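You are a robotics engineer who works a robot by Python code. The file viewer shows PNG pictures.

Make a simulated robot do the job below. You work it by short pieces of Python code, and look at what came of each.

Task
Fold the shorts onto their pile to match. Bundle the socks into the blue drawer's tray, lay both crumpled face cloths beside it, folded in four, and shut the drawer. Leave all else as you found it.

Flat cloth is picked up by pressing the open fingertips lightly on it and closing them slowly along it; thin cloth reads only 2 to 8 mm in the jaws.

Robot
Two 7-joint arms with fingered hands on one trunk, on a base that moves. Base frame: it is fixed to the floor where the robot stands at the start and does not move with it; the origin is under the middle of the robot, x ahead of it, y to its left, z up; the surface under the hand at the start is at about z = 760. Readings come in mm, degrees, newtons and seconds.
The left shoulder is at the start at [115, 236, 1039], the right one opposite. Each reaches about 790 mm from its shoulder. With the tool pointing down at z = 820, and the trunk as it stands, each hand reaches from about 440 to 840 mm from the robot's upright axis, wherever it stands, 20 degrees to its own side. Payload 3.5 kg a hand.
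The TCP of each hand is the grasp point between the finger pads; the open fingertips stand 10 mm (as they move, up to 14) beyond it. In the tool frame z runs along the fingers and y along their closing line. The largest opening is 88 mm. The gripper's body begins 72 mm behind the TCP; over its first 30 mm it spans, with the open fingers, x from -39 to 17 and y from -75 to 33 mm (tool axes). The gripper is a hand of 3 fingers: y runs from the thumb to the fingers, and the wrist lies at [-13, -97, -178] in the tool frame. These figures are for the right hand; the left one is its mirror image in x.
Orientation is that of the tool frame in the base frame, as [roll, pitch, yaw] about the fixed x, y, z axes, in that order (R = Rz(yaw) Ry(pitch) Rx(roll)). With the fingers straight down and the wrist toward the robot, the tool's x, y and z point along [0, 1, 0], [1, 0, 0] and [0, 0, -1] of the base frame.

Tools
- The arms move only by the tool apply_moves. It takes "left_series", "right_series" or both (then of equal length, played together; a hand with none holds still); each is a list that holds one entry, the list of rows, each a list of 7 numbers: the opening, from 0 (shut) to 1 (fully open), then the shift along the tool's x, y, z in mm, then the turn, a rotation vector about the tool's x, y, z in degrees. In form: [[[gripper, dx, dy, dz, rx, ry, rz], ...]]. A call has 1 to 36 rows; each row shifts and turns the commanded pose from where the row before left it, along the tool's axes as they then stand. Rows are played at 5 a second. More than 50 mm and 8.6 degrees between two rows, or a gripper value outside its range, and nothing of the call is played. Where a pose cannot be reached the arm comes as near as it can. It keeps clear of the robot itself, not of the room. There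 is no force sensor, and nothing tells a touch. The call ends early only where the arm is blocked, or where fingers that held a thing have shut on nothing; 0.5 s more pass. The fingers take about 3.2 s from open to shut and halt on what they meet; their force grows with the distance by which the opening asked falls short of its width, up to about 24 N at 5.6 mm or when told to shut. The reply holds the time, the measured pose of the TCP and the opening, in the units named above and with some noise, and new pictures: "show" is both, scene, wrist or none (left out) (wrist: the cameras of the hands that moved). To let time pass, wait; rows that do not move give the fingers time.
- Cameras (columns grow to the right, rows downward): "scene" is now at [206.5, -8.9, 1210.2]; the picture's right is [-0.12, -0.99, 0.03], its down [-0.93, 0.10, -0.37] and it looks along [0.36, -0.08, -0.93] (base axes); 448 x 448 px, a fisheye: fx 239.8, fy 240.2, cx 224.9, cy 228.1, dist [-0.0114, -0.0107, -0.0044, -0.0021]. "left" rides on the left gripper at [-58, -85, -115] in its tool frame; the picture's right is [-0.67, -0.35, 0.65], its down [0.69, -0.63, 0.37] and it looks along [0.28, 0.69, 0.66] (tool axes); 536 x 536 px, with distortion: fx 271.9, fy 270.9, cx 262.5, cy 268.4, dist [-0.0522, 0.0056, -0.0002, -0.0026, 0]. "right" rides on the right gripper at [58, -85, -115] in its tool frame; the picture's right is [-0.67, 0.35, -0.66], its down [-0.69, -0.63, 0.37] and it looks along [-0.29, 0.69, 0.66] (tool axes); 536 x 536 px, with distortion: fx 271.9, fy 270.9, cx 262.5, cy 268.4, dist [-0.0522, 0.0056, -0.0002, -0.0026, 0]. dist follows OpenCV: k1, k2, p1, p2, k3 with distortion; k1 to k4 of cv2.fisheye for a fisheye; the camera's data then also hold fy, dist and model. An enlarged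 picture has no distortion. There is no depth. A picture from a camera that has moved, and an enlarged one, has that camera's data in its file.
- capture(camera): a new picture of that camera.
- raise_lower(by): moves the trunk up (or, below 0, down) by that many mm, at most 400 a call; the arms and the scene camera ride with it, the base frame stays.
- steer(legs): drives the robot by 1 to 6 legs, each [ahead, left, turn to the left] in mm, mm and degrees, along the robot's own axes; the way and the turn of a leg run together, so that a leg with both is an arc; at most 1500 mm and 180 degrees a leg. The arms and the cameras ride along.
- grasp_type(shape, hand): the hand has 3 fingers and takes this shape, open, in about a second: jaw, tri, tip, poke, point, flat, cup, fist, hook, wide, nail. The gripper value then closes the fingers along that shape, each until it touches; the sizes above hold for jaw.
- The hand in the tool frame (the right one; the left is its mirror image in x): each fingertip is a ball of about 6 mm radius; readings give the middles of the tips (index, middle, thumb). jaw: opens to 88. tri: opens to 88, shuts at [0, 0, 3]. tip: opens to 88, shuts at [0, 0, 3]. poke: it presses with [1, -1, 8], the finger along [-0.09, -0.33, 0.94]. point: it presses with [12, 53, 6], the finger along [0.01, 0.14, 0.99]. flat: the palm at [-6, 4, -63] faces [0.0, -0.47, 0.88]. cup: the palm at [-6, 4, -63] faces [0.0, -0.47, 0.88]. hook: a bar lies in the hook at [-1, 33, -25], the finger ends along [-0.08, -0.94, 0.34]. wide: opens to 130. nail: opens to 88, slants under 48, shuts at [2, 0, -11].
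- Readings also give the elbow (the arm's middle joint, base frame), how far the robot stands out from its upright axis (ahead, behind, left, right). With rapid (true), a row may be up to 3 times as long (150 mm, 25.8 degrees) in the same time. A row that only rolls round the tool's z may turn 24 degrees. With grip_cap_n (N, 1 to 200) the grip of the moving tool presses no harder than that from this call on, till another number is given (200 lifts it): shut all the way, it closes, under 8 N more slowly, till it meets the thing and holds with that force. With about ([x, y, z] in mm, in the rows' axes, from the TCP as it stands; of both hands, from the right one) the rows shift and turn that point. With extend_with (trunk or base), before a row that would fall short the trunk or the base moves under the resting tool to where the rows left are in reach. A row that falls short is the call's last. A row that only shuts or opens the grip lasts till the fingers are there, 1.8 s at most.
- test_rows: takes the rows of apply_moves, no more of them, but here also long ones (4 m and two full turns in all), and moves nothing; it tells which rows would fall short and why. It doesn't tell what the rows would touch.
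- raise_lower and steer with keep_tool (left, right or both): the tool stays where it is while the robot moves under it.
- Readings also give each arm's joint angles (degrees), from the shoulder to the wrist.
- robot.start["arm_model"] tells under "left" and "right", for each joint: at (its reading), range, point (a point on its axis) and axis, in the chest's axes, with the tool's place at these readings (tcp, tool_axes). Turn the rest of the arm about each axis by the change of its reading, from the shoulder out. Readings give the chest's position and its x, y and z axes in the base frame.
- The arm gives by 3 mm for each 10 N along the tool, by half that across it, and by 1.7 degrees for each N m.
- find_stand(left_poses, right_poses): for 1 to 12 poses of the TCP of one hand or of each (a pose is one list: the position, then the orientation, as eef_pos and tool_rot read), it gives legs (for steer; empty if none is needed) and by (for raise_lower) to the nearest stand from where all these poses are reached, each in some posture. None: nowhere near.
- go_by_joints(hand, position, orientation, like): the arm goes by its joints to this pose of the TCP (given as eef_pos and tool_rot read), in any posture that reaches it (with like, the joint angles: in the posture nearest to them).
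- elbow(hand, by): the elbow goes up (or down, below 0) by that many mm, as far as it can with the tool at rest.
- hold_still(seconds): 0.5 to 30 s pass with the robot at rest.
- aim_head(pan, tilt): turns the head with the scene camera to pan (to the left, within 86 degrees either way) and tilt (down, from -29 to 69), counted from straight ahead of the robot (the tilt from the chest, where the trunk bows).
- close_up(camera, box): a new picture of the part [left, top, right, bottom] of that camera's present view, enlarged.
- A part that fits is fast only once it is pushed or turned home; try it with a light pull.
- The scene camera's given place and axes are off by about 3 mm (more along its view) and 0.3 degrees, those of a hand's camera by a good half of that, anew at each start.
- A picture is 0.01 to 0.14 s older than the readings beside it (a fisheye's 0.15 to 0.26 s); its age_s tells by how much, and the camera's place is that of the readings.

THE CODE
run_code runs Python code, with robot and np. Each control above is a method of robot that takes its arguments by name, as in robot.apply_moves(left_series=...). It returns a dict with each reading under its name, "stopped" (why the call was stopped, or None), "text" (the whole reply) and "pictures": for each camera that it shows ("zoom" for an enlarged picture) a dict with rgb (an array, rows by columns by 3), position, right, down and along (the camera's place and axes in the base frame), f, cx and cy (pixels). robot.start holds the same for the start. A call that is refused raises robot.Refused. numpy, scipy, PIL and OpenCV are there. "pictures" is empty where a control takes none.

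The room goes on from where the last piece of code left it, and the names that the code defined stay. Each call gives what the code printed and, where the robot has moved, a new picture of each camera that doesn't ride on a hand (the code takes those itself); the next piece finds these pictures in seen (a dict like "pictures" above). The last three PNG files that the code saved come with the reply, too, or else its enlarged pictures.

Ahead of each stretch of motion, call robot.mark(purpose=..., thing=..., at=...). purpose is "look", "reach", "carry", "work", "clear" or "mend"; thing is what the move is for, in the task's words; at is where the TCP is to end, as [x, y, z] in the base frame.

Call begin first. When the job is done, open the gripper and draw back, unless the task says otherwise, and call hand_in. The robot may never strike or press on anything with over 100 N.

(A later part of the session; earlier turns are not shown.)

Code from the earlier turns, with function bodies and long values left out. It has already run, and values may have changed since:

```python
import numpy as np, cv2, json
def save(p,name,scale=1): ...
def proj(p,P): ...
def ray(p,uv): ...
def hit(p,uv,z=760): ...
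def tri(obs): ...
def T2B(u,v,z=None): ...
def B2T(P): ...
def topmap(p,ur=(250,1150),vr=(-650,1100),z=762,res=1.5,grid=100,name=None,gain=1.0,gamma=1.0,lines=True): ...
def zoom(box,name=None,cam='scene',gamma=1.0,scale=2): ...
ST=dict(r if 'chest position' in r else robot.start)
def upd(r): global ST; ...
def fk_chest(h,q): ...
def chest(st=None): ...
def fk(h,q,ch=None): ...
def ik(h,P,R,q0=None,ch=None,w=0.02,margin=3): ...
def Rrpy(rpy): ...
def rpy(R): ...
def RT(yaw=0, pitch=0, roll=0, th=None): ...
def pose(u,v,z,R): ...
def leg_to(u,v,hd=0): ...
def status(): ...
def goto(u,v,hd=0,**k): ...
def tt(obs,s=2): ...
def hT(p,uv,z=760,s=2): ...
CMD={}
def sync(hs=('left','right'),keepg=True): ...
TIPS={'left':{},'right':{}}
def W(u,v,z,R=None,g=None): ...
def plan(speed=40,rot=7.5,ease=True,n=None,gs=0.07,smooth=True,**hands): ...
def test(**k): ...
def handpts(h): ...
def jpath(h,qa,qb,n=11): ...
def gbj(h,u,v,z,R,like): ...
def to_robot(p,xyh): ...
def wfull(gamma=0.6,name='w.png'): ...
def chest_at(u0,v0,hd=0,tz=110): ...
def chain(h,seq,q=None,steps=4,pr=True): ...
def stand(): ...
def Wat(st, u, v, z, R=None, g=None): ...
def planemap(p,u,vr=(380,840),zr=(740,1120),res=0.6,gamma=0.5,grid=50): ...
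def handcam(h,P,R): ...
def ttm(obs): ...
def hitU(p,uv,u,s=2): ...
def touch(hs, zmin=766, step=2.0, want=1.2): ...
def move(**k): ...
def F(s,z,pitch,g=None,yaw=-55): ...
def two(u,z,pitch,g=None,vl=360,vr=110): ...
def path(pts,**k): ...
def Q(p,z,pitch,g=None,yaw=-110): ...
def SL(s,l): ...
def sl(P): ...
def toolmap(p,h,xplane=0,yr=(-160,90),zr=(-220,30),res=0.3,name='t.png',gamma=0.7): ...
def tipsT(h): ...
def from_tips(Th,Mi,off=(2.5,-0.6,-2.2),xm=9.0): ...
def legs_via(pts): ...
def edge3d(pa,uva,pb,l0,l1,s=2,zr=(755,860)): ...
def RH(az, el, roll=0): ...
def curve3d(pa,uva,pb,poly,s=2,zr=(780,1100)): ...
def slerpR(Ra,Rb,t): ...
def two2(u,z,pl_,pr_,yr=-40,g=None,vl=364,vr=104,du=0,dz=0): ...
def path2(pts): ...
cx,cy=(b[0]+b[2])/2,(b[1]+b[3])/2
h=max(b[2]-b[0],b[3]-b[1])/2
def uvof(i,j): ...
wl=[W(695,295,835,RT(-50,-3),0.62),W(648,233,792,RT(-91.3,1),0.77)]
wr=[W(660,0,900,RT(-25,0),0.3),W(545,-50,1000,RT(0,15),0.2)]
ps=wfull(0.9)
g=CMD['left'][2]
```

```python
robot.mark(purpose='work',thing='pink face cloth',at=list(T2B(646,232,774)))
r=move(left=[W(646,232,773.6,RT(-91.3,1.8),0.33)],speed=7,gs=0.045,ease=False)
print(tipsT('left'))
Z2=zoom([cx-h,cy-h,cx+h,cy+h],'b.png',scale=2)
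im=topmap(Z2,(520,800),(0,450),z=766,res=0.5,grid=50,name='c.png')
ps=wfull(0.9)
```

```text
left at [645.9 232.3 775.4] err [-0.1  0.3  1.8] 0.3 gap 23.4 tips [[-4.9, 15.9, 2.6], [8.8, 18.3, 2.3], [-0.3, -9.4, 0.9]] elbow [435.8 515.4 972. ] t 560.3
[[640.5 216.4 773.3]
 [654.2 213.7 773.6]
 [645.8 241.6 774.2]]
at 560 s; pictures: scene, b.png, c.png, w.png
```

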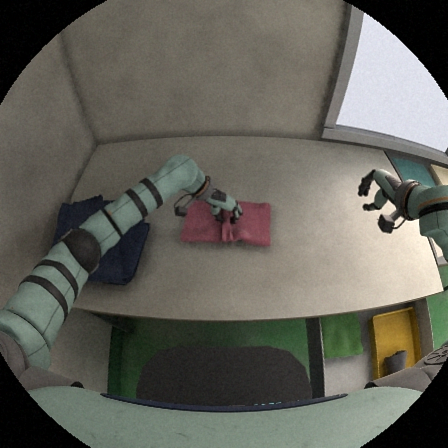

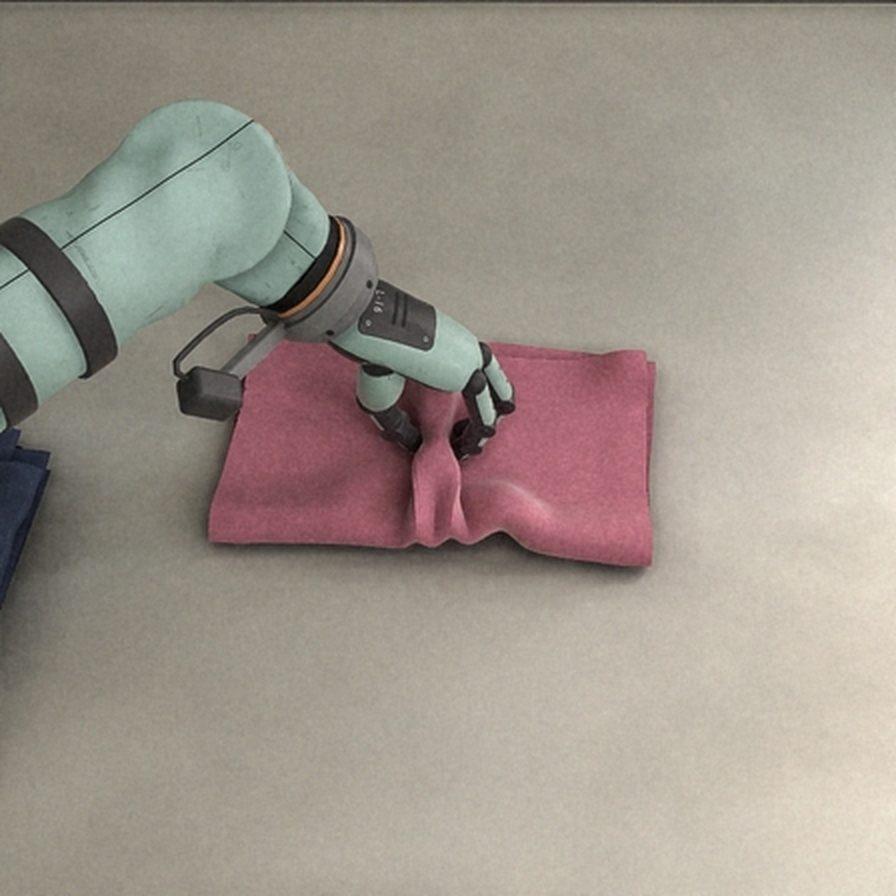

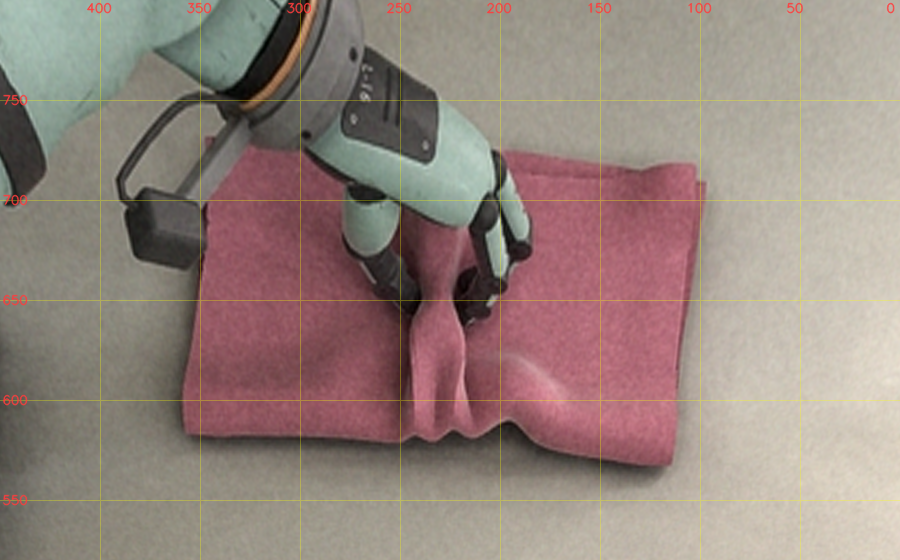

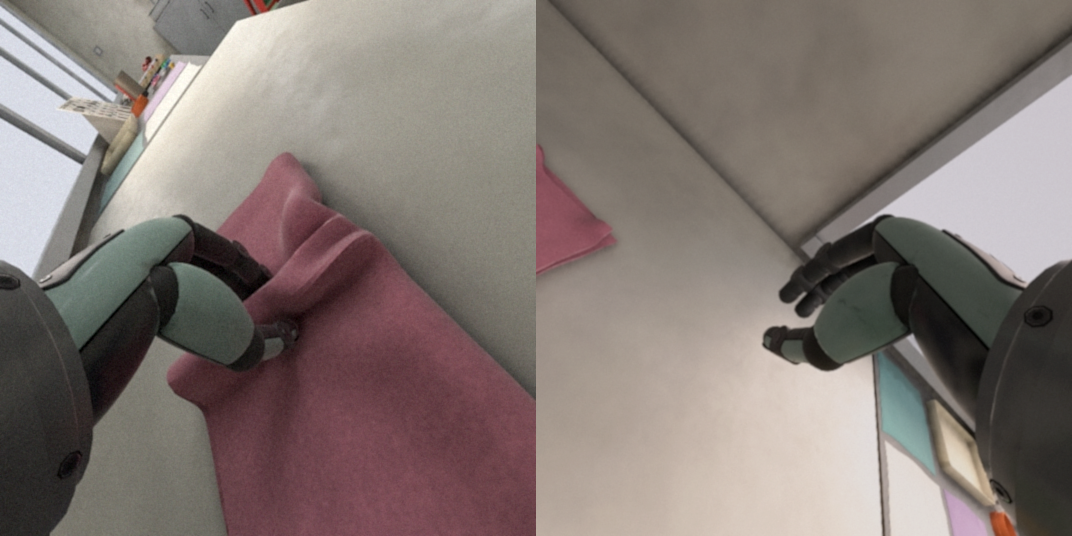

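```python
r=move(left=[W(646,232,774.5,RT(-91.3,1.8),0.0)],speed=7,gs=0.08,ease=False,extra=1)
print(tipsT('left'))
if ST['left_finger_gap']>7:
    robot.mark(purpose='carry',thing='pink face cloth',at=list(T2B(630,230,930)))
    r=move(left=[W(646,232,810,RT(-91,1),0.0),W(640,231,930,RT(-90,0),0.0)],speed=16,extra=1)
    print(tipsT('left'))
Z2=zoom([cx-h,cy-h-25,cx+h,cy+h-25],'b.png',scale=2)
ps=wfull(0.9)
```

```text
left at [645.9 232.8 776.3] err [-0.1  0.8  1.8] 0.3 gap 15.2 tips [[-5.2, 13.2, 3.1], [9.2, 13.9, 3.0], [-1.1, -8.6, 2.2]] elbow [435.8 515.4 973. ] t 562.3
[[640.3 219.7 773.6]
 [654.7 218.6 773.7]
 [645.  241.4 773.8]]
left at [640.4 231.2 930.9] err [0.4 0.2 0.9] 0.4 gap 13.5 tips [[-5.7, 12.1, 3.7], [9.2, 13.9, 3.0], [-0.4, -7.6, 0.3]] elbow [ 468.6  541.8 1050. ] t 565.1
[[634.7 219.1 927.2]
 [649.6 217.3 927.8]
 [640.1 238.8 930.6]]
at 566 s; pictures: scene, b.png, w.png
```

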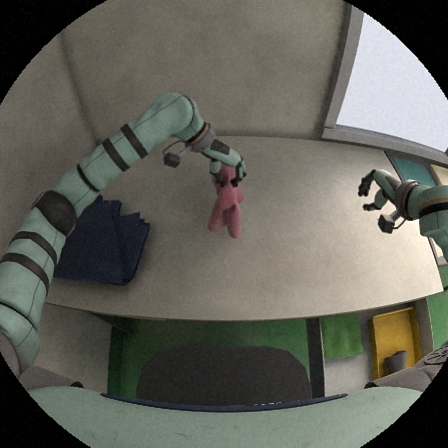

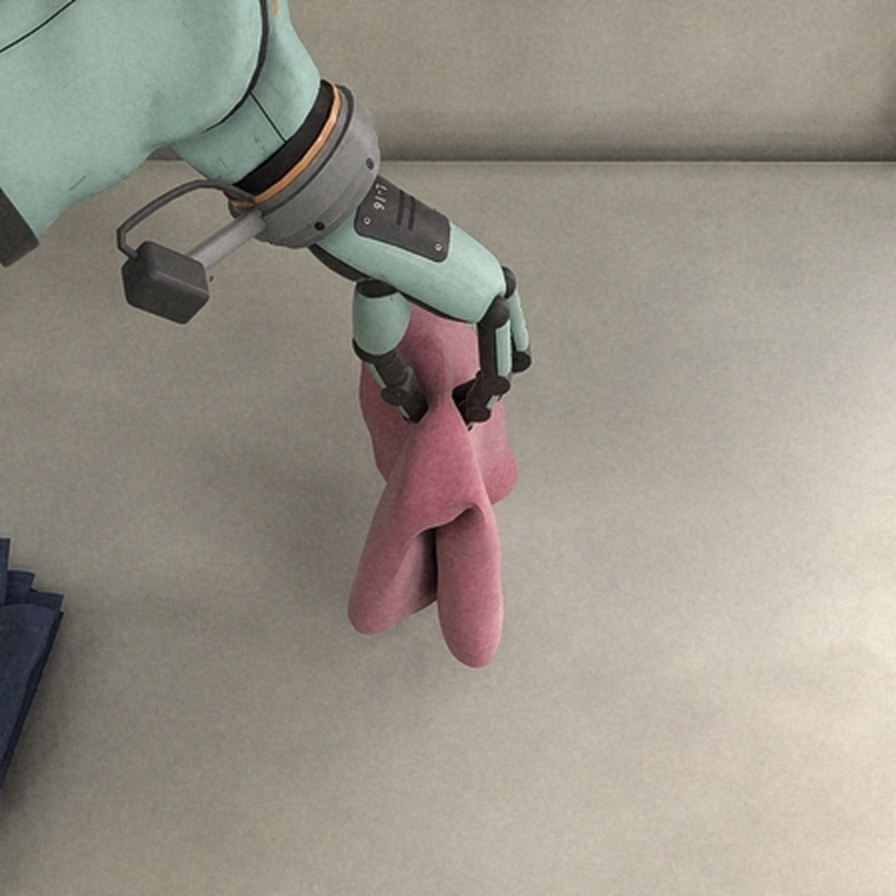

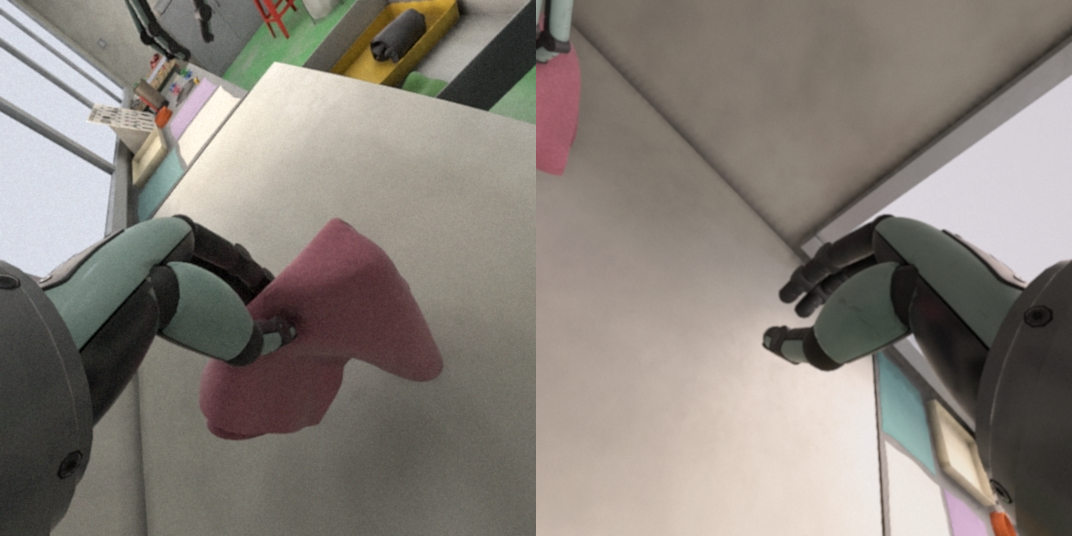

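```python
Zl=zoom([180,190,460,470],'a.png',cam='left',gamma=0.7,scale=1.6)
Zr=zoom([0,0,190,190],'c.png',cam='right',gamma=0.7,scale=1.6)
Zs=zoom([185,155,275,245],'b.png',gamma=0.8,scale=2)
print(Zl['rgb'].shape,Zs['rgb'].shape,Zr['rgb'].shape, B2T(Zs['position']),B2T(Zl['position']),B2T(Zr['position']))
```

```text
(536, 536, 3) (448, 448, 3) (536, 536, 3) [ 261.8  236.7 1327.9] [ 584.1  316.4 1048.6] [ 433.4    8.3 1090.6]
at 567 s; pictures: a.png, c.png, b.png
```

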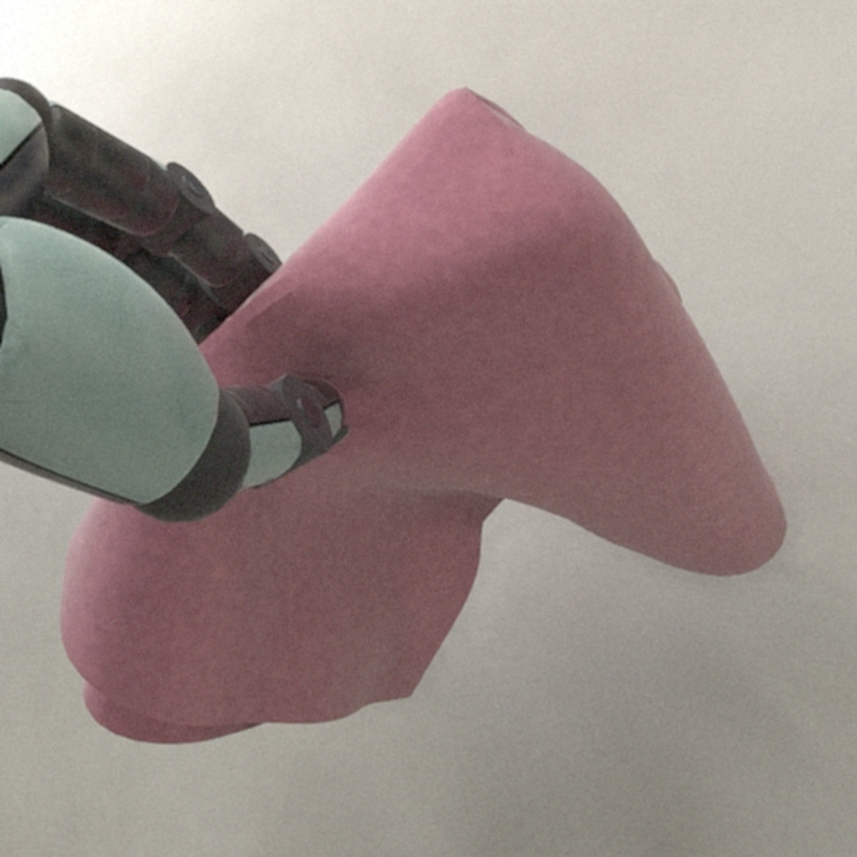

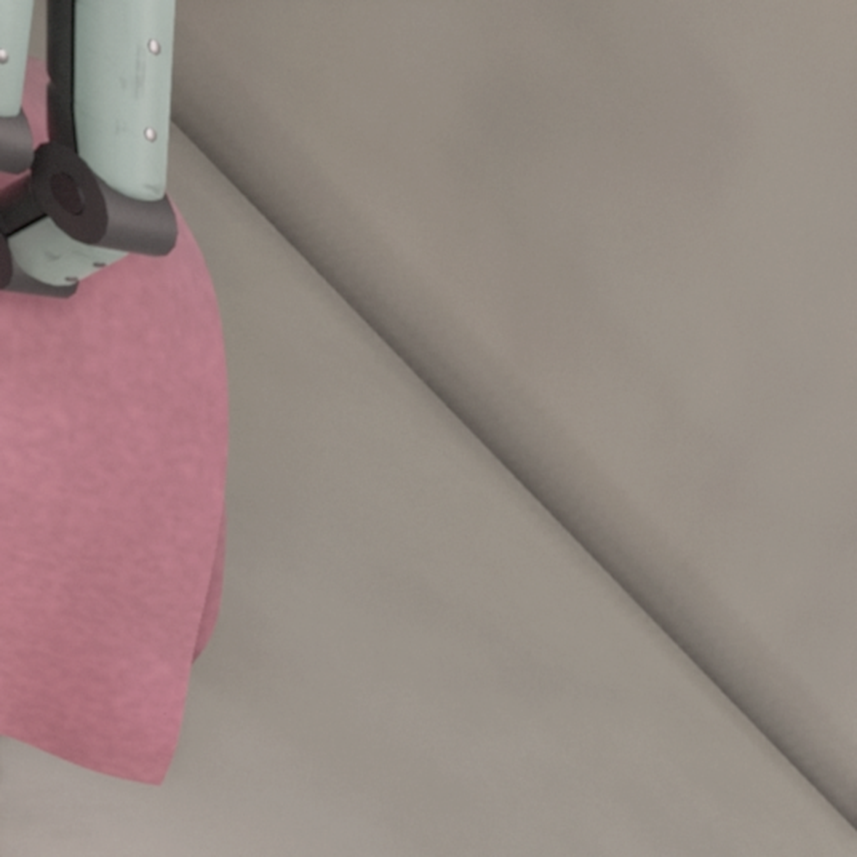

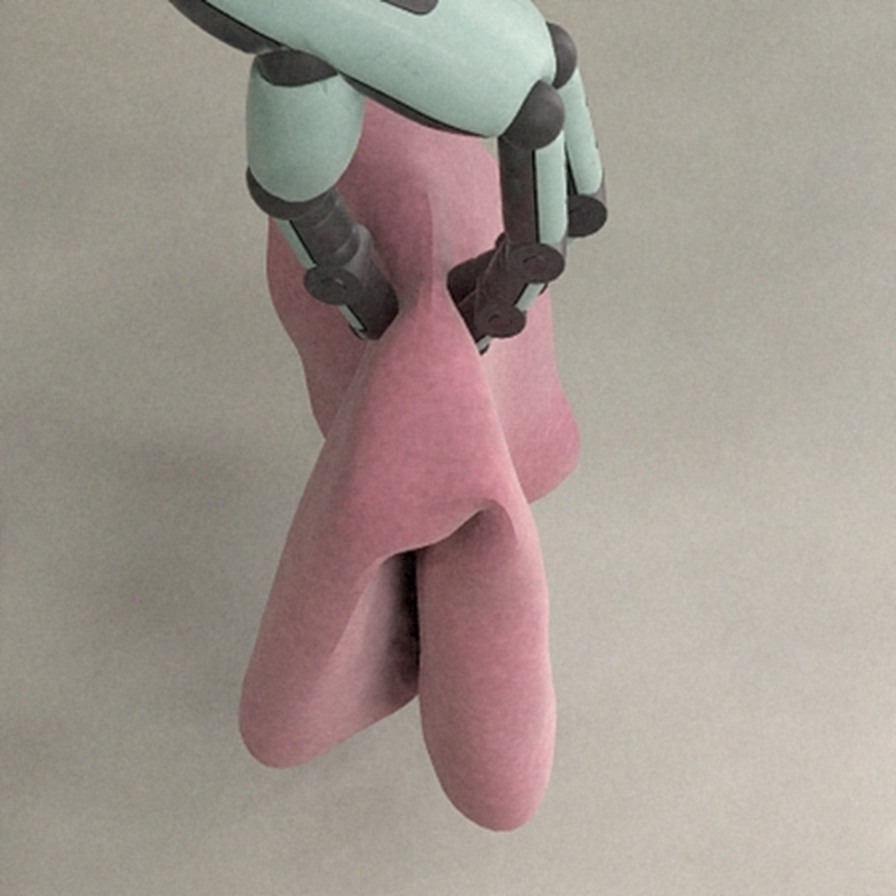

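```python
print('near-left low',ttm([(Zl,(752,555),1.6),(Zs,(283,755),2)]))
print('near crest',ttm([(Zl,(467,90),1.6),(Zs,(488,503),2)]))
print('far-left low',ttm([(Zl,(412,695),1.6),(Zs,(322,425),2)]))
print('far-right low',ttm([(Zr,(162,783),1.6),(Zs,(578,450),2)]))
print('left hem mid',ttm([(Zl,(500,498),1.6),(Zs,(415,695),2)]))
for z in (800,810,820): print('near-right low',z,hT(Zs,(500,825),z,2))
print('far crest',ttm([(Zl,(65,600),1.6),(Zs,(385,105),2)]))
```

```text
near-left low (array([612.4, 269.3, 775.3]), [0.2, 0.2])
near crest (array([577.9, 215.3, 935.7]), [1.9, 1.9])
far-left low (array([711.7, 257.6, 805.8]), [1.8, 1.8])
far-right low (array([703.3, 182.2, 802.7]), [0.5, 0.5])
left hem mid (array([657.9, 221.1, 758.8]), [15.1, 15.1])
near-right low 800 [574.4 208.8 800. ]
near-right low 810 [568.4 209.3 810. ]
near-right low 820 [562.5 209.9 820. ]
far crest (array([703.3, 239.2, 937.9]), [2.0, 2.0])
at 567 s; pictures: none, as the robot has not moved
```

```python
path=[(172,-240,860,8),(172,-240,800,20),(171,-230,770,30),(170,-200,740,32),(168,-165,715,26),(166,-135,698,18),(165,-108,680,6),(165,-82,660,-8)]
for tr in (90,40,-15):
    print('trunk',tr)
    seq=[(640,231,930,RT(-90,0),(110.8,236,0,90)),(200,-277,930,RT(-115,0),(-280,-55,-25,90))]
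    q=chain('left',seq[:1],pr=False) ; q=np.array(ST['left_joint angles'])
    seq=[(200,-277,930+tr-90,RT(-115,0),(-280,-55,-25,tr))]+[(u,v,z,RT(-90,pp),(-280,-55,-25,tr)) for u,v,z,pp in path]
    chain('left',seq)
print([(j['range']) for j in robot.start['arm_model']['left']['joints']] if 'joints' in robot.start['arm_model']['left'] else robot.start['arm_model']['left'].keys())
```

```text
trunk 90
l (200, -277, 930) (-280, -55, -25, 90) e 0 [ 73.  31. -46.  80. 114. -89. -11.] elb [ 171.   75. 1048.] wr [ 252. -194. 1108.]
l (172, -240, 860) (-280, -55, -25, 90) e 0 [ 51.  37. -43. 104.  81. -70.  13.] elb [135. 158. 968.] wr [ 185. -119. 1023.]
l (172, -240, 800) (-280, -55, -25, 90) e 0 [ 38.  34. -40.  99.  77. -50. -10.] elb [ 89. 182. 919.] wr [185. -88. 934.]
l (171, -230, 770) (-280, -55, -25, 90) e 0 [ 29.  32. -37.  94.  90. -38. -37.] elb [ 54. 199. 894.] wr [184. -57. 875.]
l (170, -200, 740) (-280, -55, -25, 90) e 0 [ 23.  32. -33.  92. 101. -39. -53.] elb [ 28. 215. 882.] wr [183. -24. 839.]
l (168, -165, 715) (-280, -55, -25, 90) e 0 [ 22.  36. -34.  93.  97. -40. -49.] elb [ 28. 237. 890.] wr [181.   0. 832.]
l (166, -135, 698) (-280, -55, -25, 90) e 0 [ 22.  40. -37.  95.  90. -42. -39.] elb [ 35. 252. 901.] wr [179.  12. 837.]
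l (165, -108, 680) (-280, -55, -25, 90) e 0 [ 24.  42. -40.  97.  79. -51. -22.] elb [ 47. 255. 911.] wr [178.   7. 847.]
l (165, -82, 660) (-280, -55, -25, 90) e 0 [ 28.  42. -45.  96.  73. -63.  -8.] elb [ 62. 243. 917.] wr [178. -11. 850.]
trunk 40
l (200, -277, 880) (-280, -55, -25, 40) e 0 [ 75.  34. -45.  87. 113. -89.  -6.] elb [191.  78. 988.] wr [ 252. -194. 1058.]
l (172, -240, 860) (-280, -55, -25, 40) e 0 [ 59.  42. -41. 113.  85. -76.  24.] elb [170. 155. 939.] wr [ 185. -119. 1023.]
l (172, -240, 800) (-280, -55, -25, 40) e 0 [ 43.  39. -38. 111.  75. -57.   4.] elb [121. 187. 879.] wr [185. -88. 934.]
l (171, -230, 770) (-280, -55, -25, 40) e 0 [ 33.  39. -35. 108.  80. -41. -18.] elb [ 85. 212. 854.] wr [184. -57. 875.]
l (170, -200, 740) (-280, -55, -25, 40) e 0 [ 27.  40. -34. 106.  90. -36. -34.] elb [ 63. 237. 848.] wr [183. -24. 839.]
l (168, -165, 715) (-280, -55, -25, 40) e 0 [ 25.  44. -35. 107.  88. -38. -31.] elb [ 59. 259. 858.] wr [181.   0. 832.]
l (166, -135, 698) (-280, -55, -25, 40) e 0 [ 25.  48. -36. 109.  83. -43. -23.] elb [ 63. 273. 870.] wr [179.  12. 837.]
l (165, -108, 680) (-280, -55, -25, 40) e 0 [ 27.  50. -39. 111.  77. -54.  -9.] elb [ 76. 274. 881.] wr [178.   7. 847.]
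l (165, -82, 660) (-280, -55, -25, 40) e 0 [ 32.  51. -44. 110.  74. -68.   3.] elb [ 93. 261. 889.] wr [178. -11. 850.]
trunk -15
l (200, -277, 825) (-280, -55, -25, -15) e 0 [ 78.  37. -44.  94. 112. -90.  -1.] elb [212.  79. 923.] wr [ 253. -194. 1003.]
l (172, -240, 860) (-280, -55, -25, -15) e 0 [ 70.  48. -39. 120.  92. -81.  34.] elb [209. 147. 917.] wr [ 185. -119. 1023.]
l (172, -240, 800) (-280, -55, -25, -15) e 0 [ 51.  45. -35. 121.  77. -64.  18.] elb [161. 183. 842.] wr [185. -88. 934.]
l (171, -230, 770) (-280, -55, -25, -15) e 0 [ 39.  43. -31. 120.  75. -48.  -1.] elb [118. 214. 808.] wr [184. -57. 875.]
l (170, -200, 740) (-280, -55, -25, -15) e 0 [ 31.  46. -30. 119.  80. -40. -14.] elb [ 94. 248. 805.] wr [183. -24. 839.]
l (168, -165, 715) (-280, -55, -25, -15) e 0 [ 28.  51. -30. 121.  81. -42. -14.] elb [ 89. 272. 818.] wr [181.   0. 832.]
l (166, -135, 698) (-280, -55, -25, -15) e 0 [ 28.  55. -31. 123.  80. -48.  -7.] elb [ 92. 286. 834.] wr [179.  12. 837.]
l (165, -108, 680) (-280, -55, -25, -15) e 0 [ 31.  58. -35. 124.  78. -59.   4.] elb [108. 286. 849.] wr [178.   7. 847.]
l (165, -82, 660) (-280, -55, -25, -15) e 0 [ 38.  59. -41. 123.  79. -73.  15.] elb [128. 272. 860.] wr [178. -11. 850.]
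dict_keys(['at', 'range', 'point', 'axis', 'slides', 'tcp', 'tool_axes'])
at 567 s; pictures: none, as the robot has not moved
```

```python
robot.mark(purpose='carry',thing='pink face cloth',at=list(T2B(200,-280,930)))
legs=legs_via([(-60,200,-20),(-280,-60,-25)]); print(legs)
r=upd(robot.steer(legs=legs)); print(r['stopped'])
sync(('left','right')); CMD['left'][2]=0.0
status()
ps=wfull(0.9)
p=robot.capture(camera='scene')['pictures']['scene']
uv=proj(p,T2B(220,-200,680)); print(uv)
Zs=zoom([uv[0]-85,uv[1]-95,uv[0]+85,uv[1]+75],'b.png',gamma=0.8,scale=2)
```

```text
[[-162.64953012155755, -65.70384930710986, -19.9], [-103.78873478664691, -324.50199143789024, -5.0]]
stopped in leg 1: the robot was blocked; the commanded pose is now the measured one
t 569.8 stop stopped in leg 1: the robot was blocked; the commanded pose is now the measured one base uv [-15.9 207.9] hd -15.1 chest z 1136.0 [-213.0, 241.0]
  left [490.9  62.6 931.6] [-179.7, 0.1, 7.7] gap 13.5 q [73.5, 30.8, -46.5, 80.5, 113.6, -88.6, -9.1]
  right [ 327.2 -184.5  999.6] [164.7, 0.0, 97.8] gap 17.5 q [20.4, 71.8, 0.7, 144.2, 74.6, -99.3, 86.2]
[335.6 294.6]
at 571 s; pictures: scene, w.png, b.png
```

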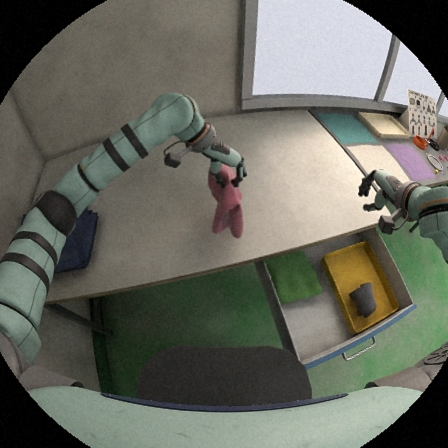

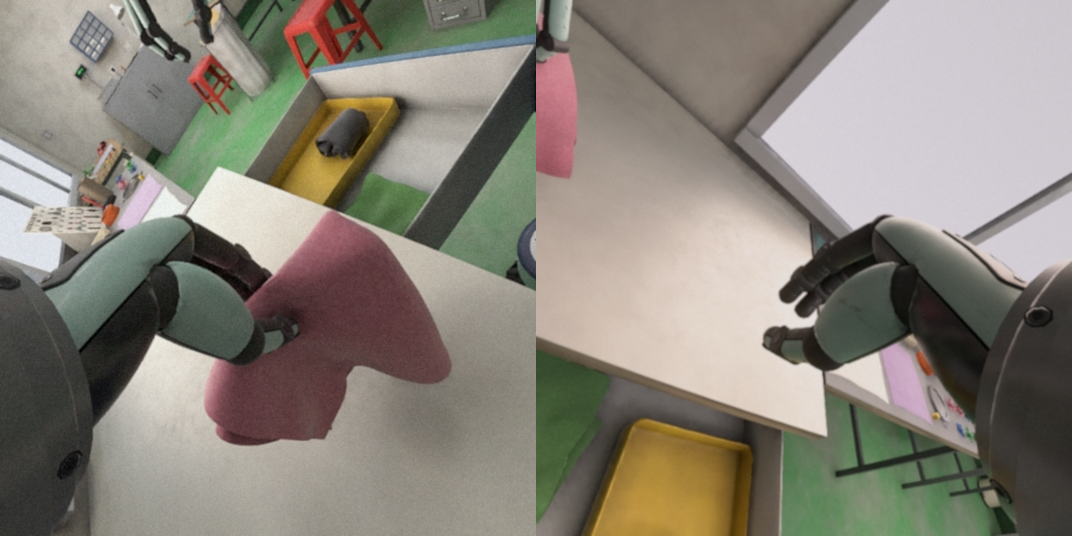

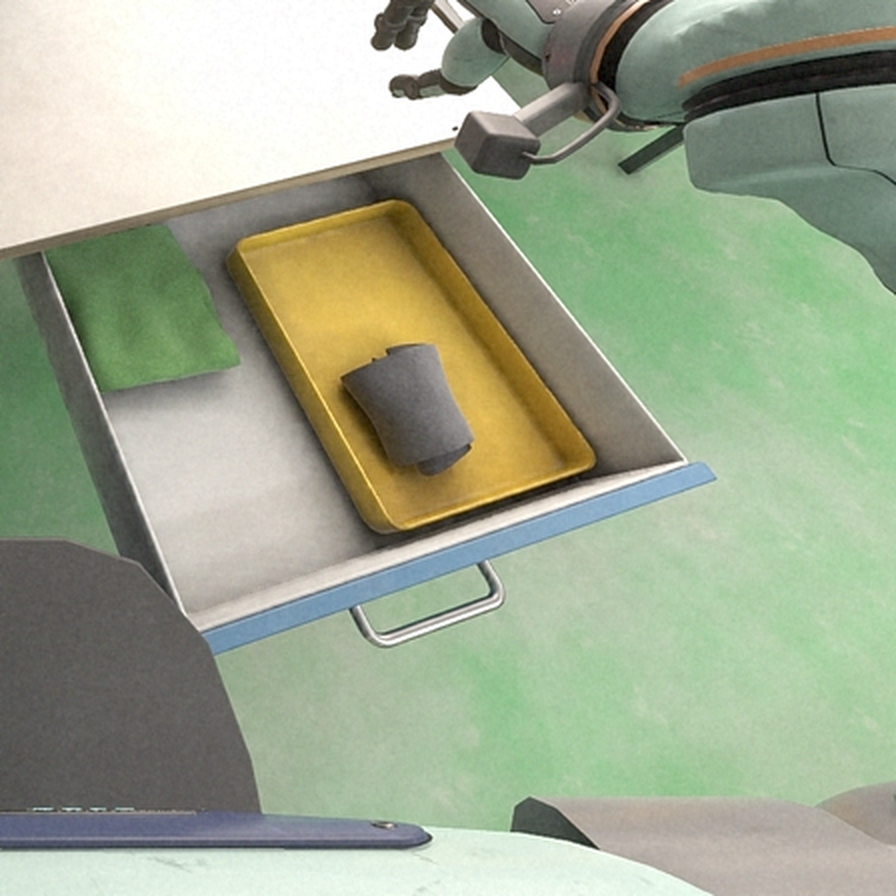

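```python
print({k:v for k,v in ST.items() if 'stand' in k or 'out' in k})
im=topmap(Zs,(0,450),(-500,50),z=733,res=0.6,grid=50,name='c.png')
im=topmap(Zs,(0,450),(-500,50),z=630,res=0.6,grid=50,name='a.png')
```

```text
{'stands out': [600.0, 250.0, 380.0, 600.0]}
at 571 s; pictures: c.png, a.png
```

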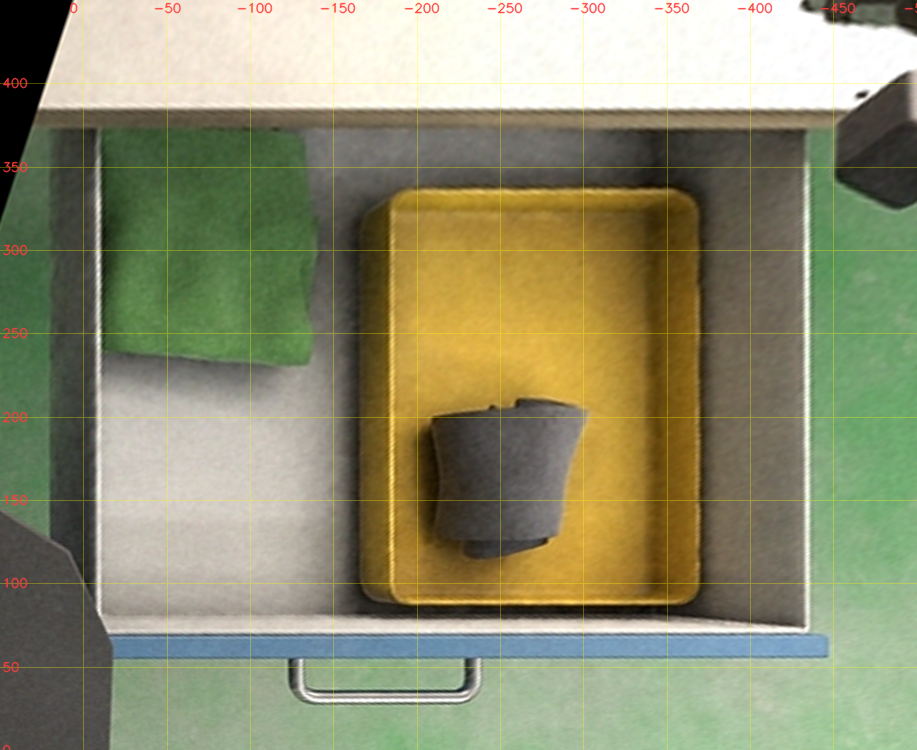

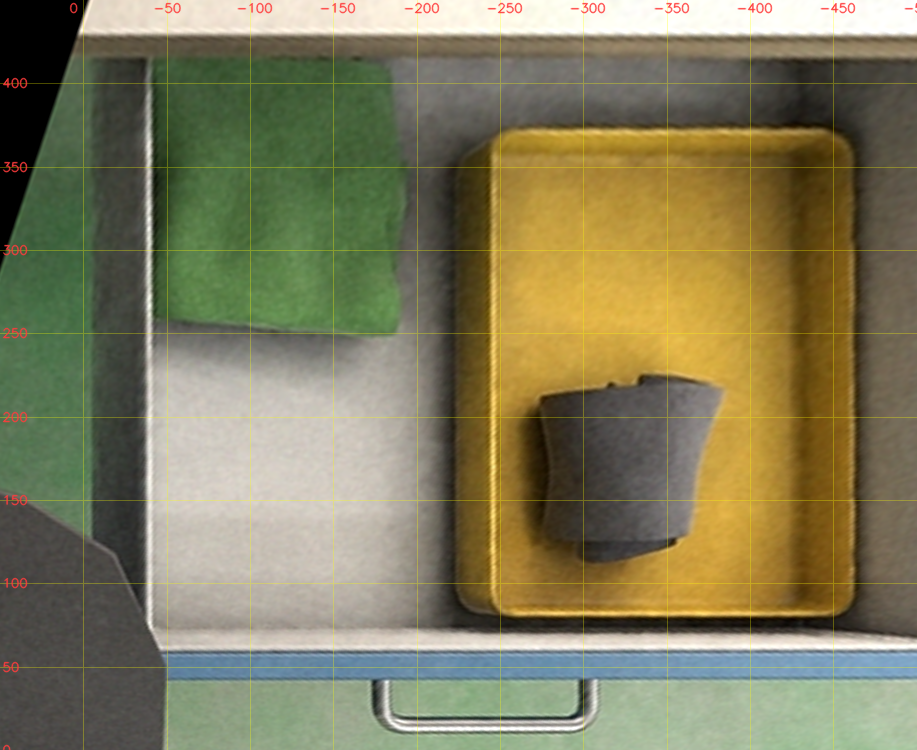

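```python
robot.mark(purpose='carry',thing='pink face cloth',at=list(T2B(190,-280,930)))
legs=legs_via([(-30,280,-15),(-215,235,-20),(-290,-55,-25)]); print(legs)
r=upd(robot.steer(legs=legs)); print(r['stopped'])
sync(('left','right')); CMD['left'][2]=0.0
status()
ps=wfull(0.9)
p=robot.capture(camera='scene')['pictures']['scene']
uv=proj(p,T2B(220,-200,680)); print(uv)
Zs=zoom([uv[0]-85,uv[1]-95,uv[0]+85,uv[1]+75],'b.png',gamma=0.8,scale=2)
im=topmap(Zs,(0,450),(-500,50),z=733,res=0.6,grid=50,name='c.png')
```

```text
[[-32.360731339210865, 65.9626065352492, 0.10000000000000053], [-162.9575780272055, -98.57911283423695, -5.0], [41.700461153497365, -296.72046520853945, -5.0]]
None
t 575.7 stop None base uv [-289.   -55.9] hd -25.2 chest z 1135.9 [-213.0, 241.0]
  left [ 186.2 -286.9  930.9] [-179.7, 0.2, -2.1] gap 13.2 q [73.5, 30.8, -46.5, 80.7, 113.6, -88.6, -9.0]
  right [ -17.3 -502.1  999. ] [164.8, 0.0, 87.8] gap 17.5 q [20.2, 71.9, 0.9, 144.2, 74.6, -99.2, 86.2]
[197.8 241.2]
at 577 s; pictures: scene, w.png, b.png, c.png
```

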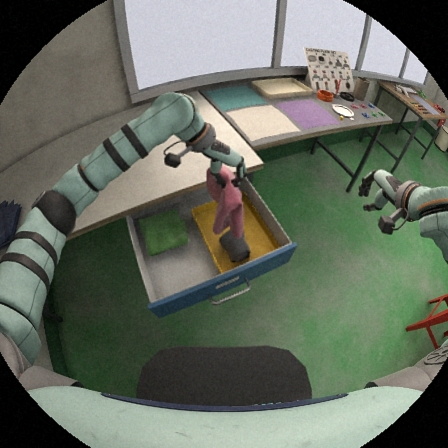

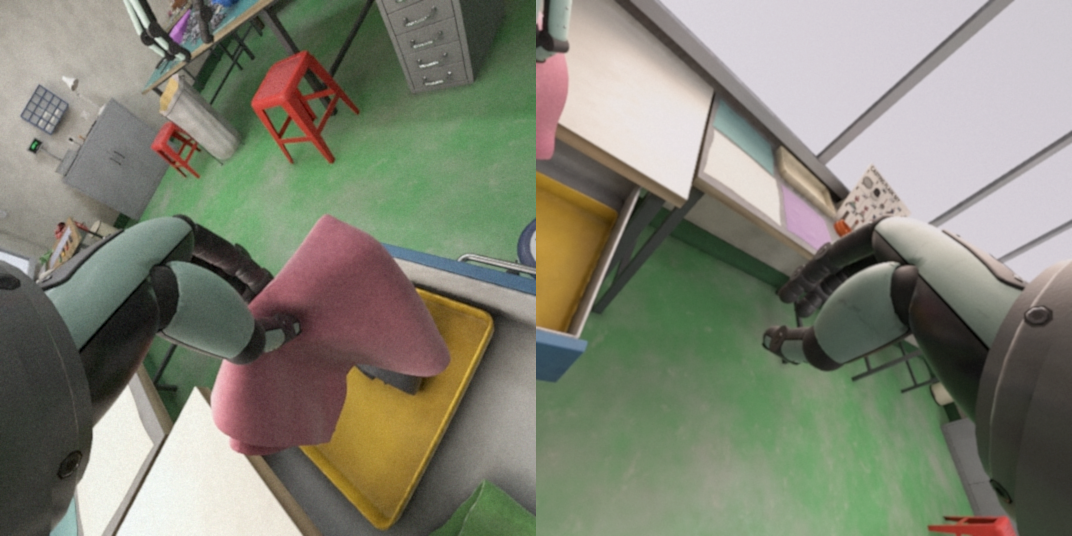

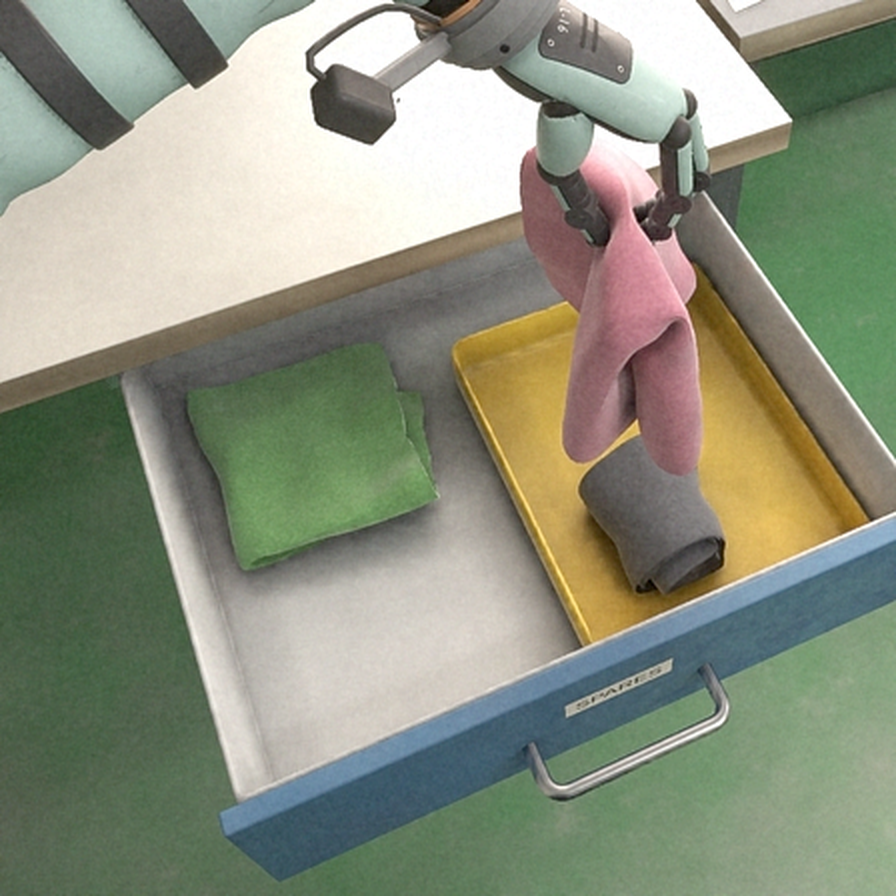

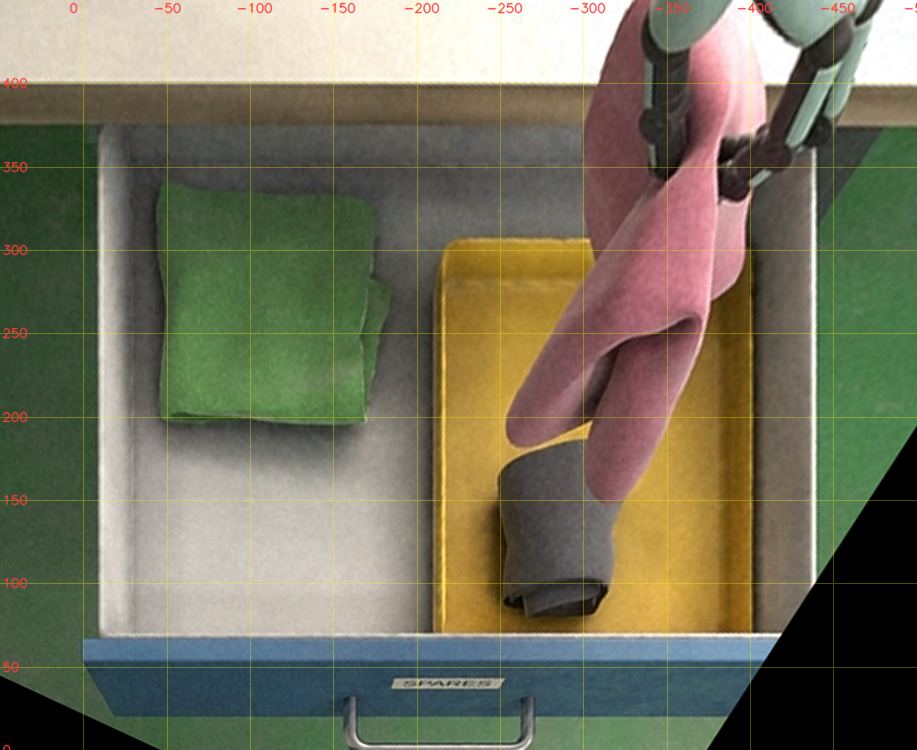

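```python
im=topmap(Zs,(0,450),(-500,50),z=630,res=0.6,grid=50,name='a.png')
wl=[W(166,-245,880,RT(-99,8),0),W(158,-222,803,RT(-90,25),0)]
t=test(left=wl,speed=24,rot=5)
robot.mark(purpose='carry',thing='pink face cloth',at=list(T2B(154,-82,660)))
if 'every row' in t['text']: r=move(left=wl,speed=24,rot=5,extra=1)
ps=wfull(0.9)
Zs=zoom([uv[0]-85,uv[1]-75,uv[0]+65,uv[1]+75],'b.png',gamma=0.8,scale=2)
```

```text
10 rows: every row is in reach
left fingertips at the last pose, as now bent (base frame): [[233.0, -156.0, 806.0], [245.0, -149.0, 805.0], [226.0, -137.0, 798.0]]
left at [ 159.3 -220.5  802.4] err [ 1.3  1.5 -0.6] 0.3 gap 13.5 tips [[-4.8, 13.5, 2.7], [8.9, 13.8, 2.2], [-1.1, -6.9, 0.7]] elbow [ 61.  209.7 909. ] t 582.5
at 583 s; pictures: scene, a.png, w.png, b.png
```

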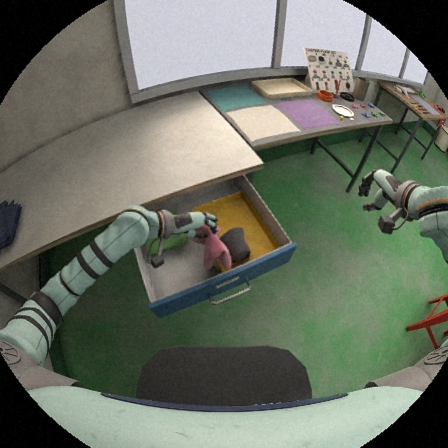

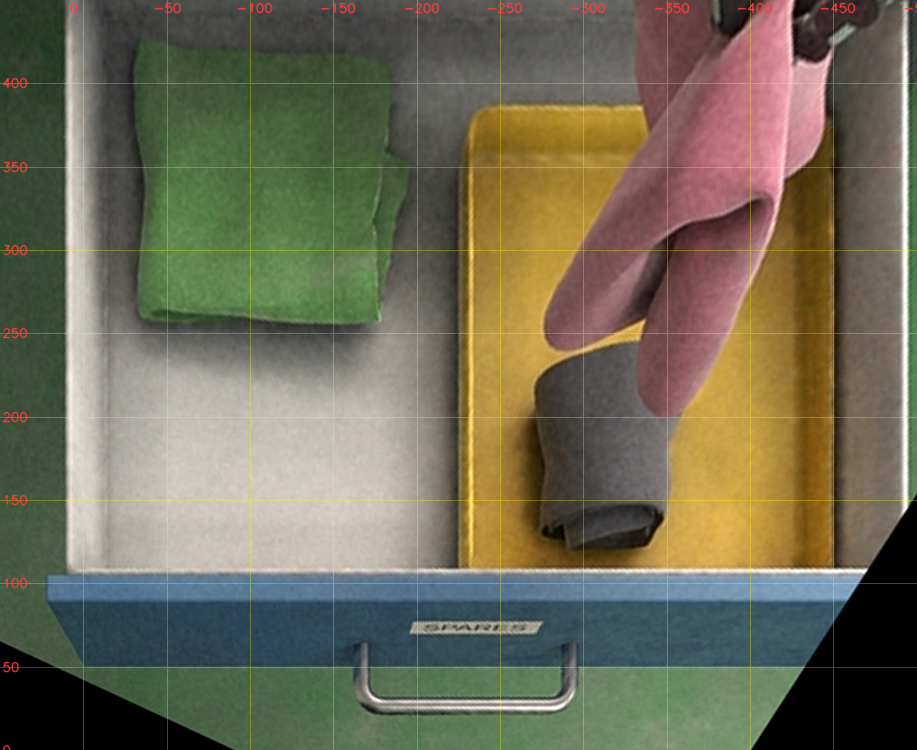

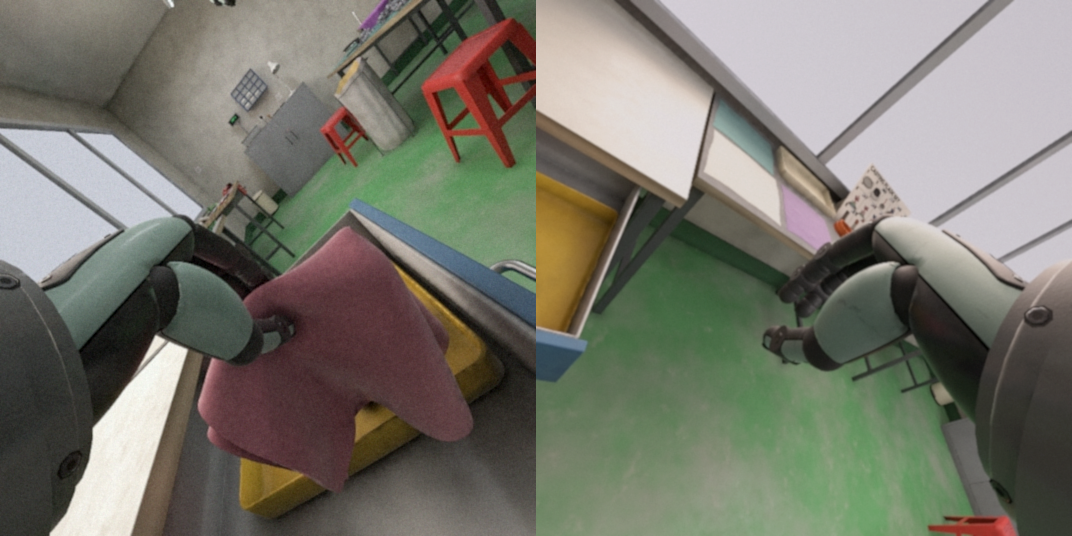

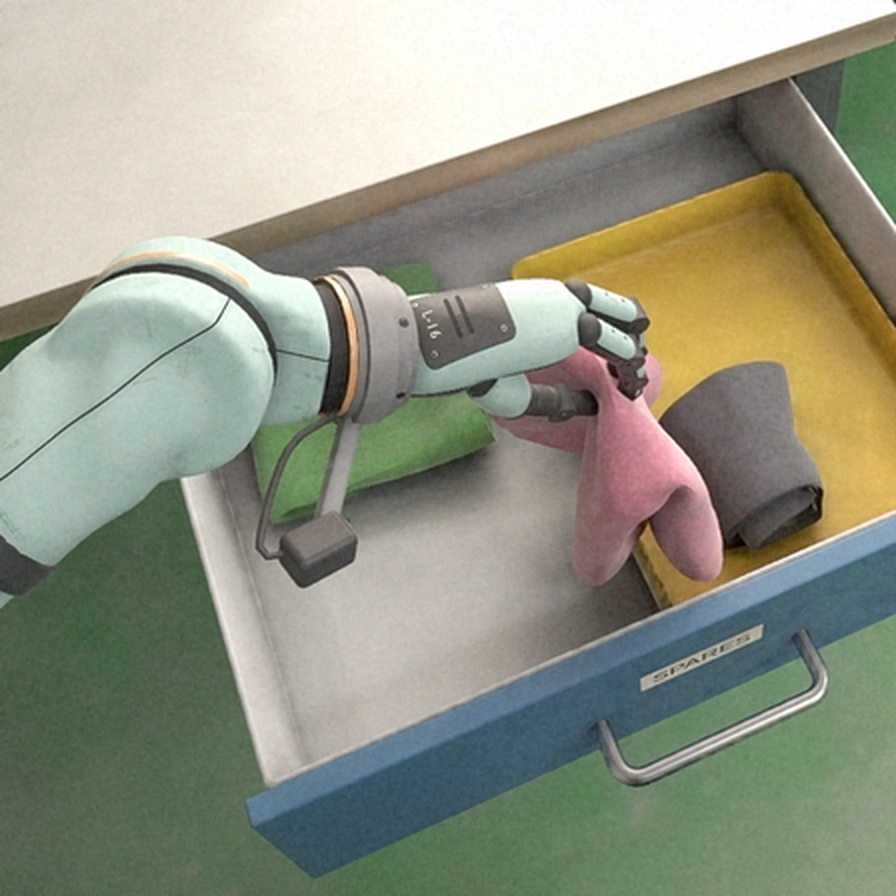

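```python
pl=ps['left']
print('near-left',ttm([(pl,(459,430),1),(Zs,(597,575),2)]))
print('far-left',ttm([(pl,(340,490),1),(Zs,(497,422),2)]))
for z in (675,685): print(hT(pl,(459,430),z,1),hT(pl,(340,490),z,1),hT(Zs,(700,572),z,2))
im=topmap(pl,(30,400),(-400,-100),z=665,res=0.6,grid=50,name='c.png',gamma=0.7)
im=topmap(pl,(0,200),(-450,-100),z=733,res=0.6,grid=50,name='a.png',gamma=0.7)
```

```text
near-left (array([ 135. , -198.2,  660.3]), [2.7, 2.7])
far-left (array([ 207.3, -174.7,  721.3]), [5.9, 5.9])
[ 134.8 -192.8  675. ] [ 230.3 -197.7  675. ] [ 103.8 -247.6  675. ]
[ 133.1 -187.9  685. ] [ 223.8 -192.5  685. ] [  99.8 -245.6  685. ]
at 583 s; pictures: c.png, a.png
```

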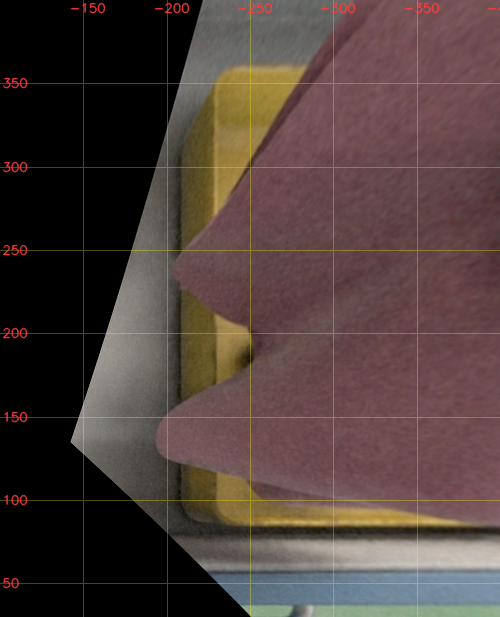

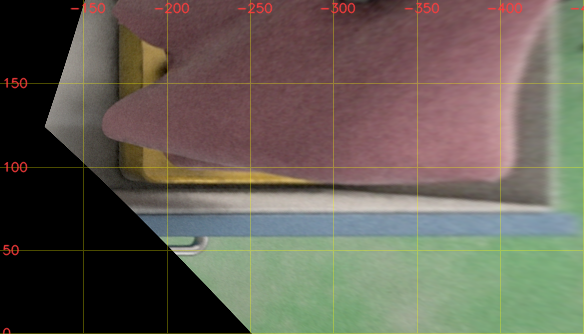

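```python
wl=[W(160,-255,815,RT(-90,26),0),W(161,-282,803,RT(-90,28),0),W(161,-278,782,RT(-90,30),0),W(160,-245,765,RT(-90,31),0),W(159,-195,742,RT(-90,31),0)]
t=test(left=wl,speed=13,rot=5)
robot.mark(purpose='carry',thing='pink face cloth',at=list(T2B(157,-82,660)))
if 'every row' in t['text']: r=move(left=wl,speed=13,rot=5)
ps=wfull(0.8)
Zs=zoom([uv[0]-70,uv[1]-45,uv[0]+50,uv[1]+75],'b.png',gamma=0.8,scale=2)
```

```text
16 rows: every row is in reach
left fingertips at the last pose, as now bent (base frame): [[223.0, -130.0, 746.0], [237.0, -125.0, 746.0], [220.0, -112.0, 737.0]]
left at [ 160.2 -193.5  741.2] err [ 1.2  1.5 -0.8] 0.2 gap 13.5 tips [[-4.8, 13.5, 2.7], [8.9, 13.8, 2.2], [-1.1, -6.9, 0.7]] elbow [ 21.6 224.2 886. ] t 586.4
at 587 s; pictures: scene, w.png, b.png
```

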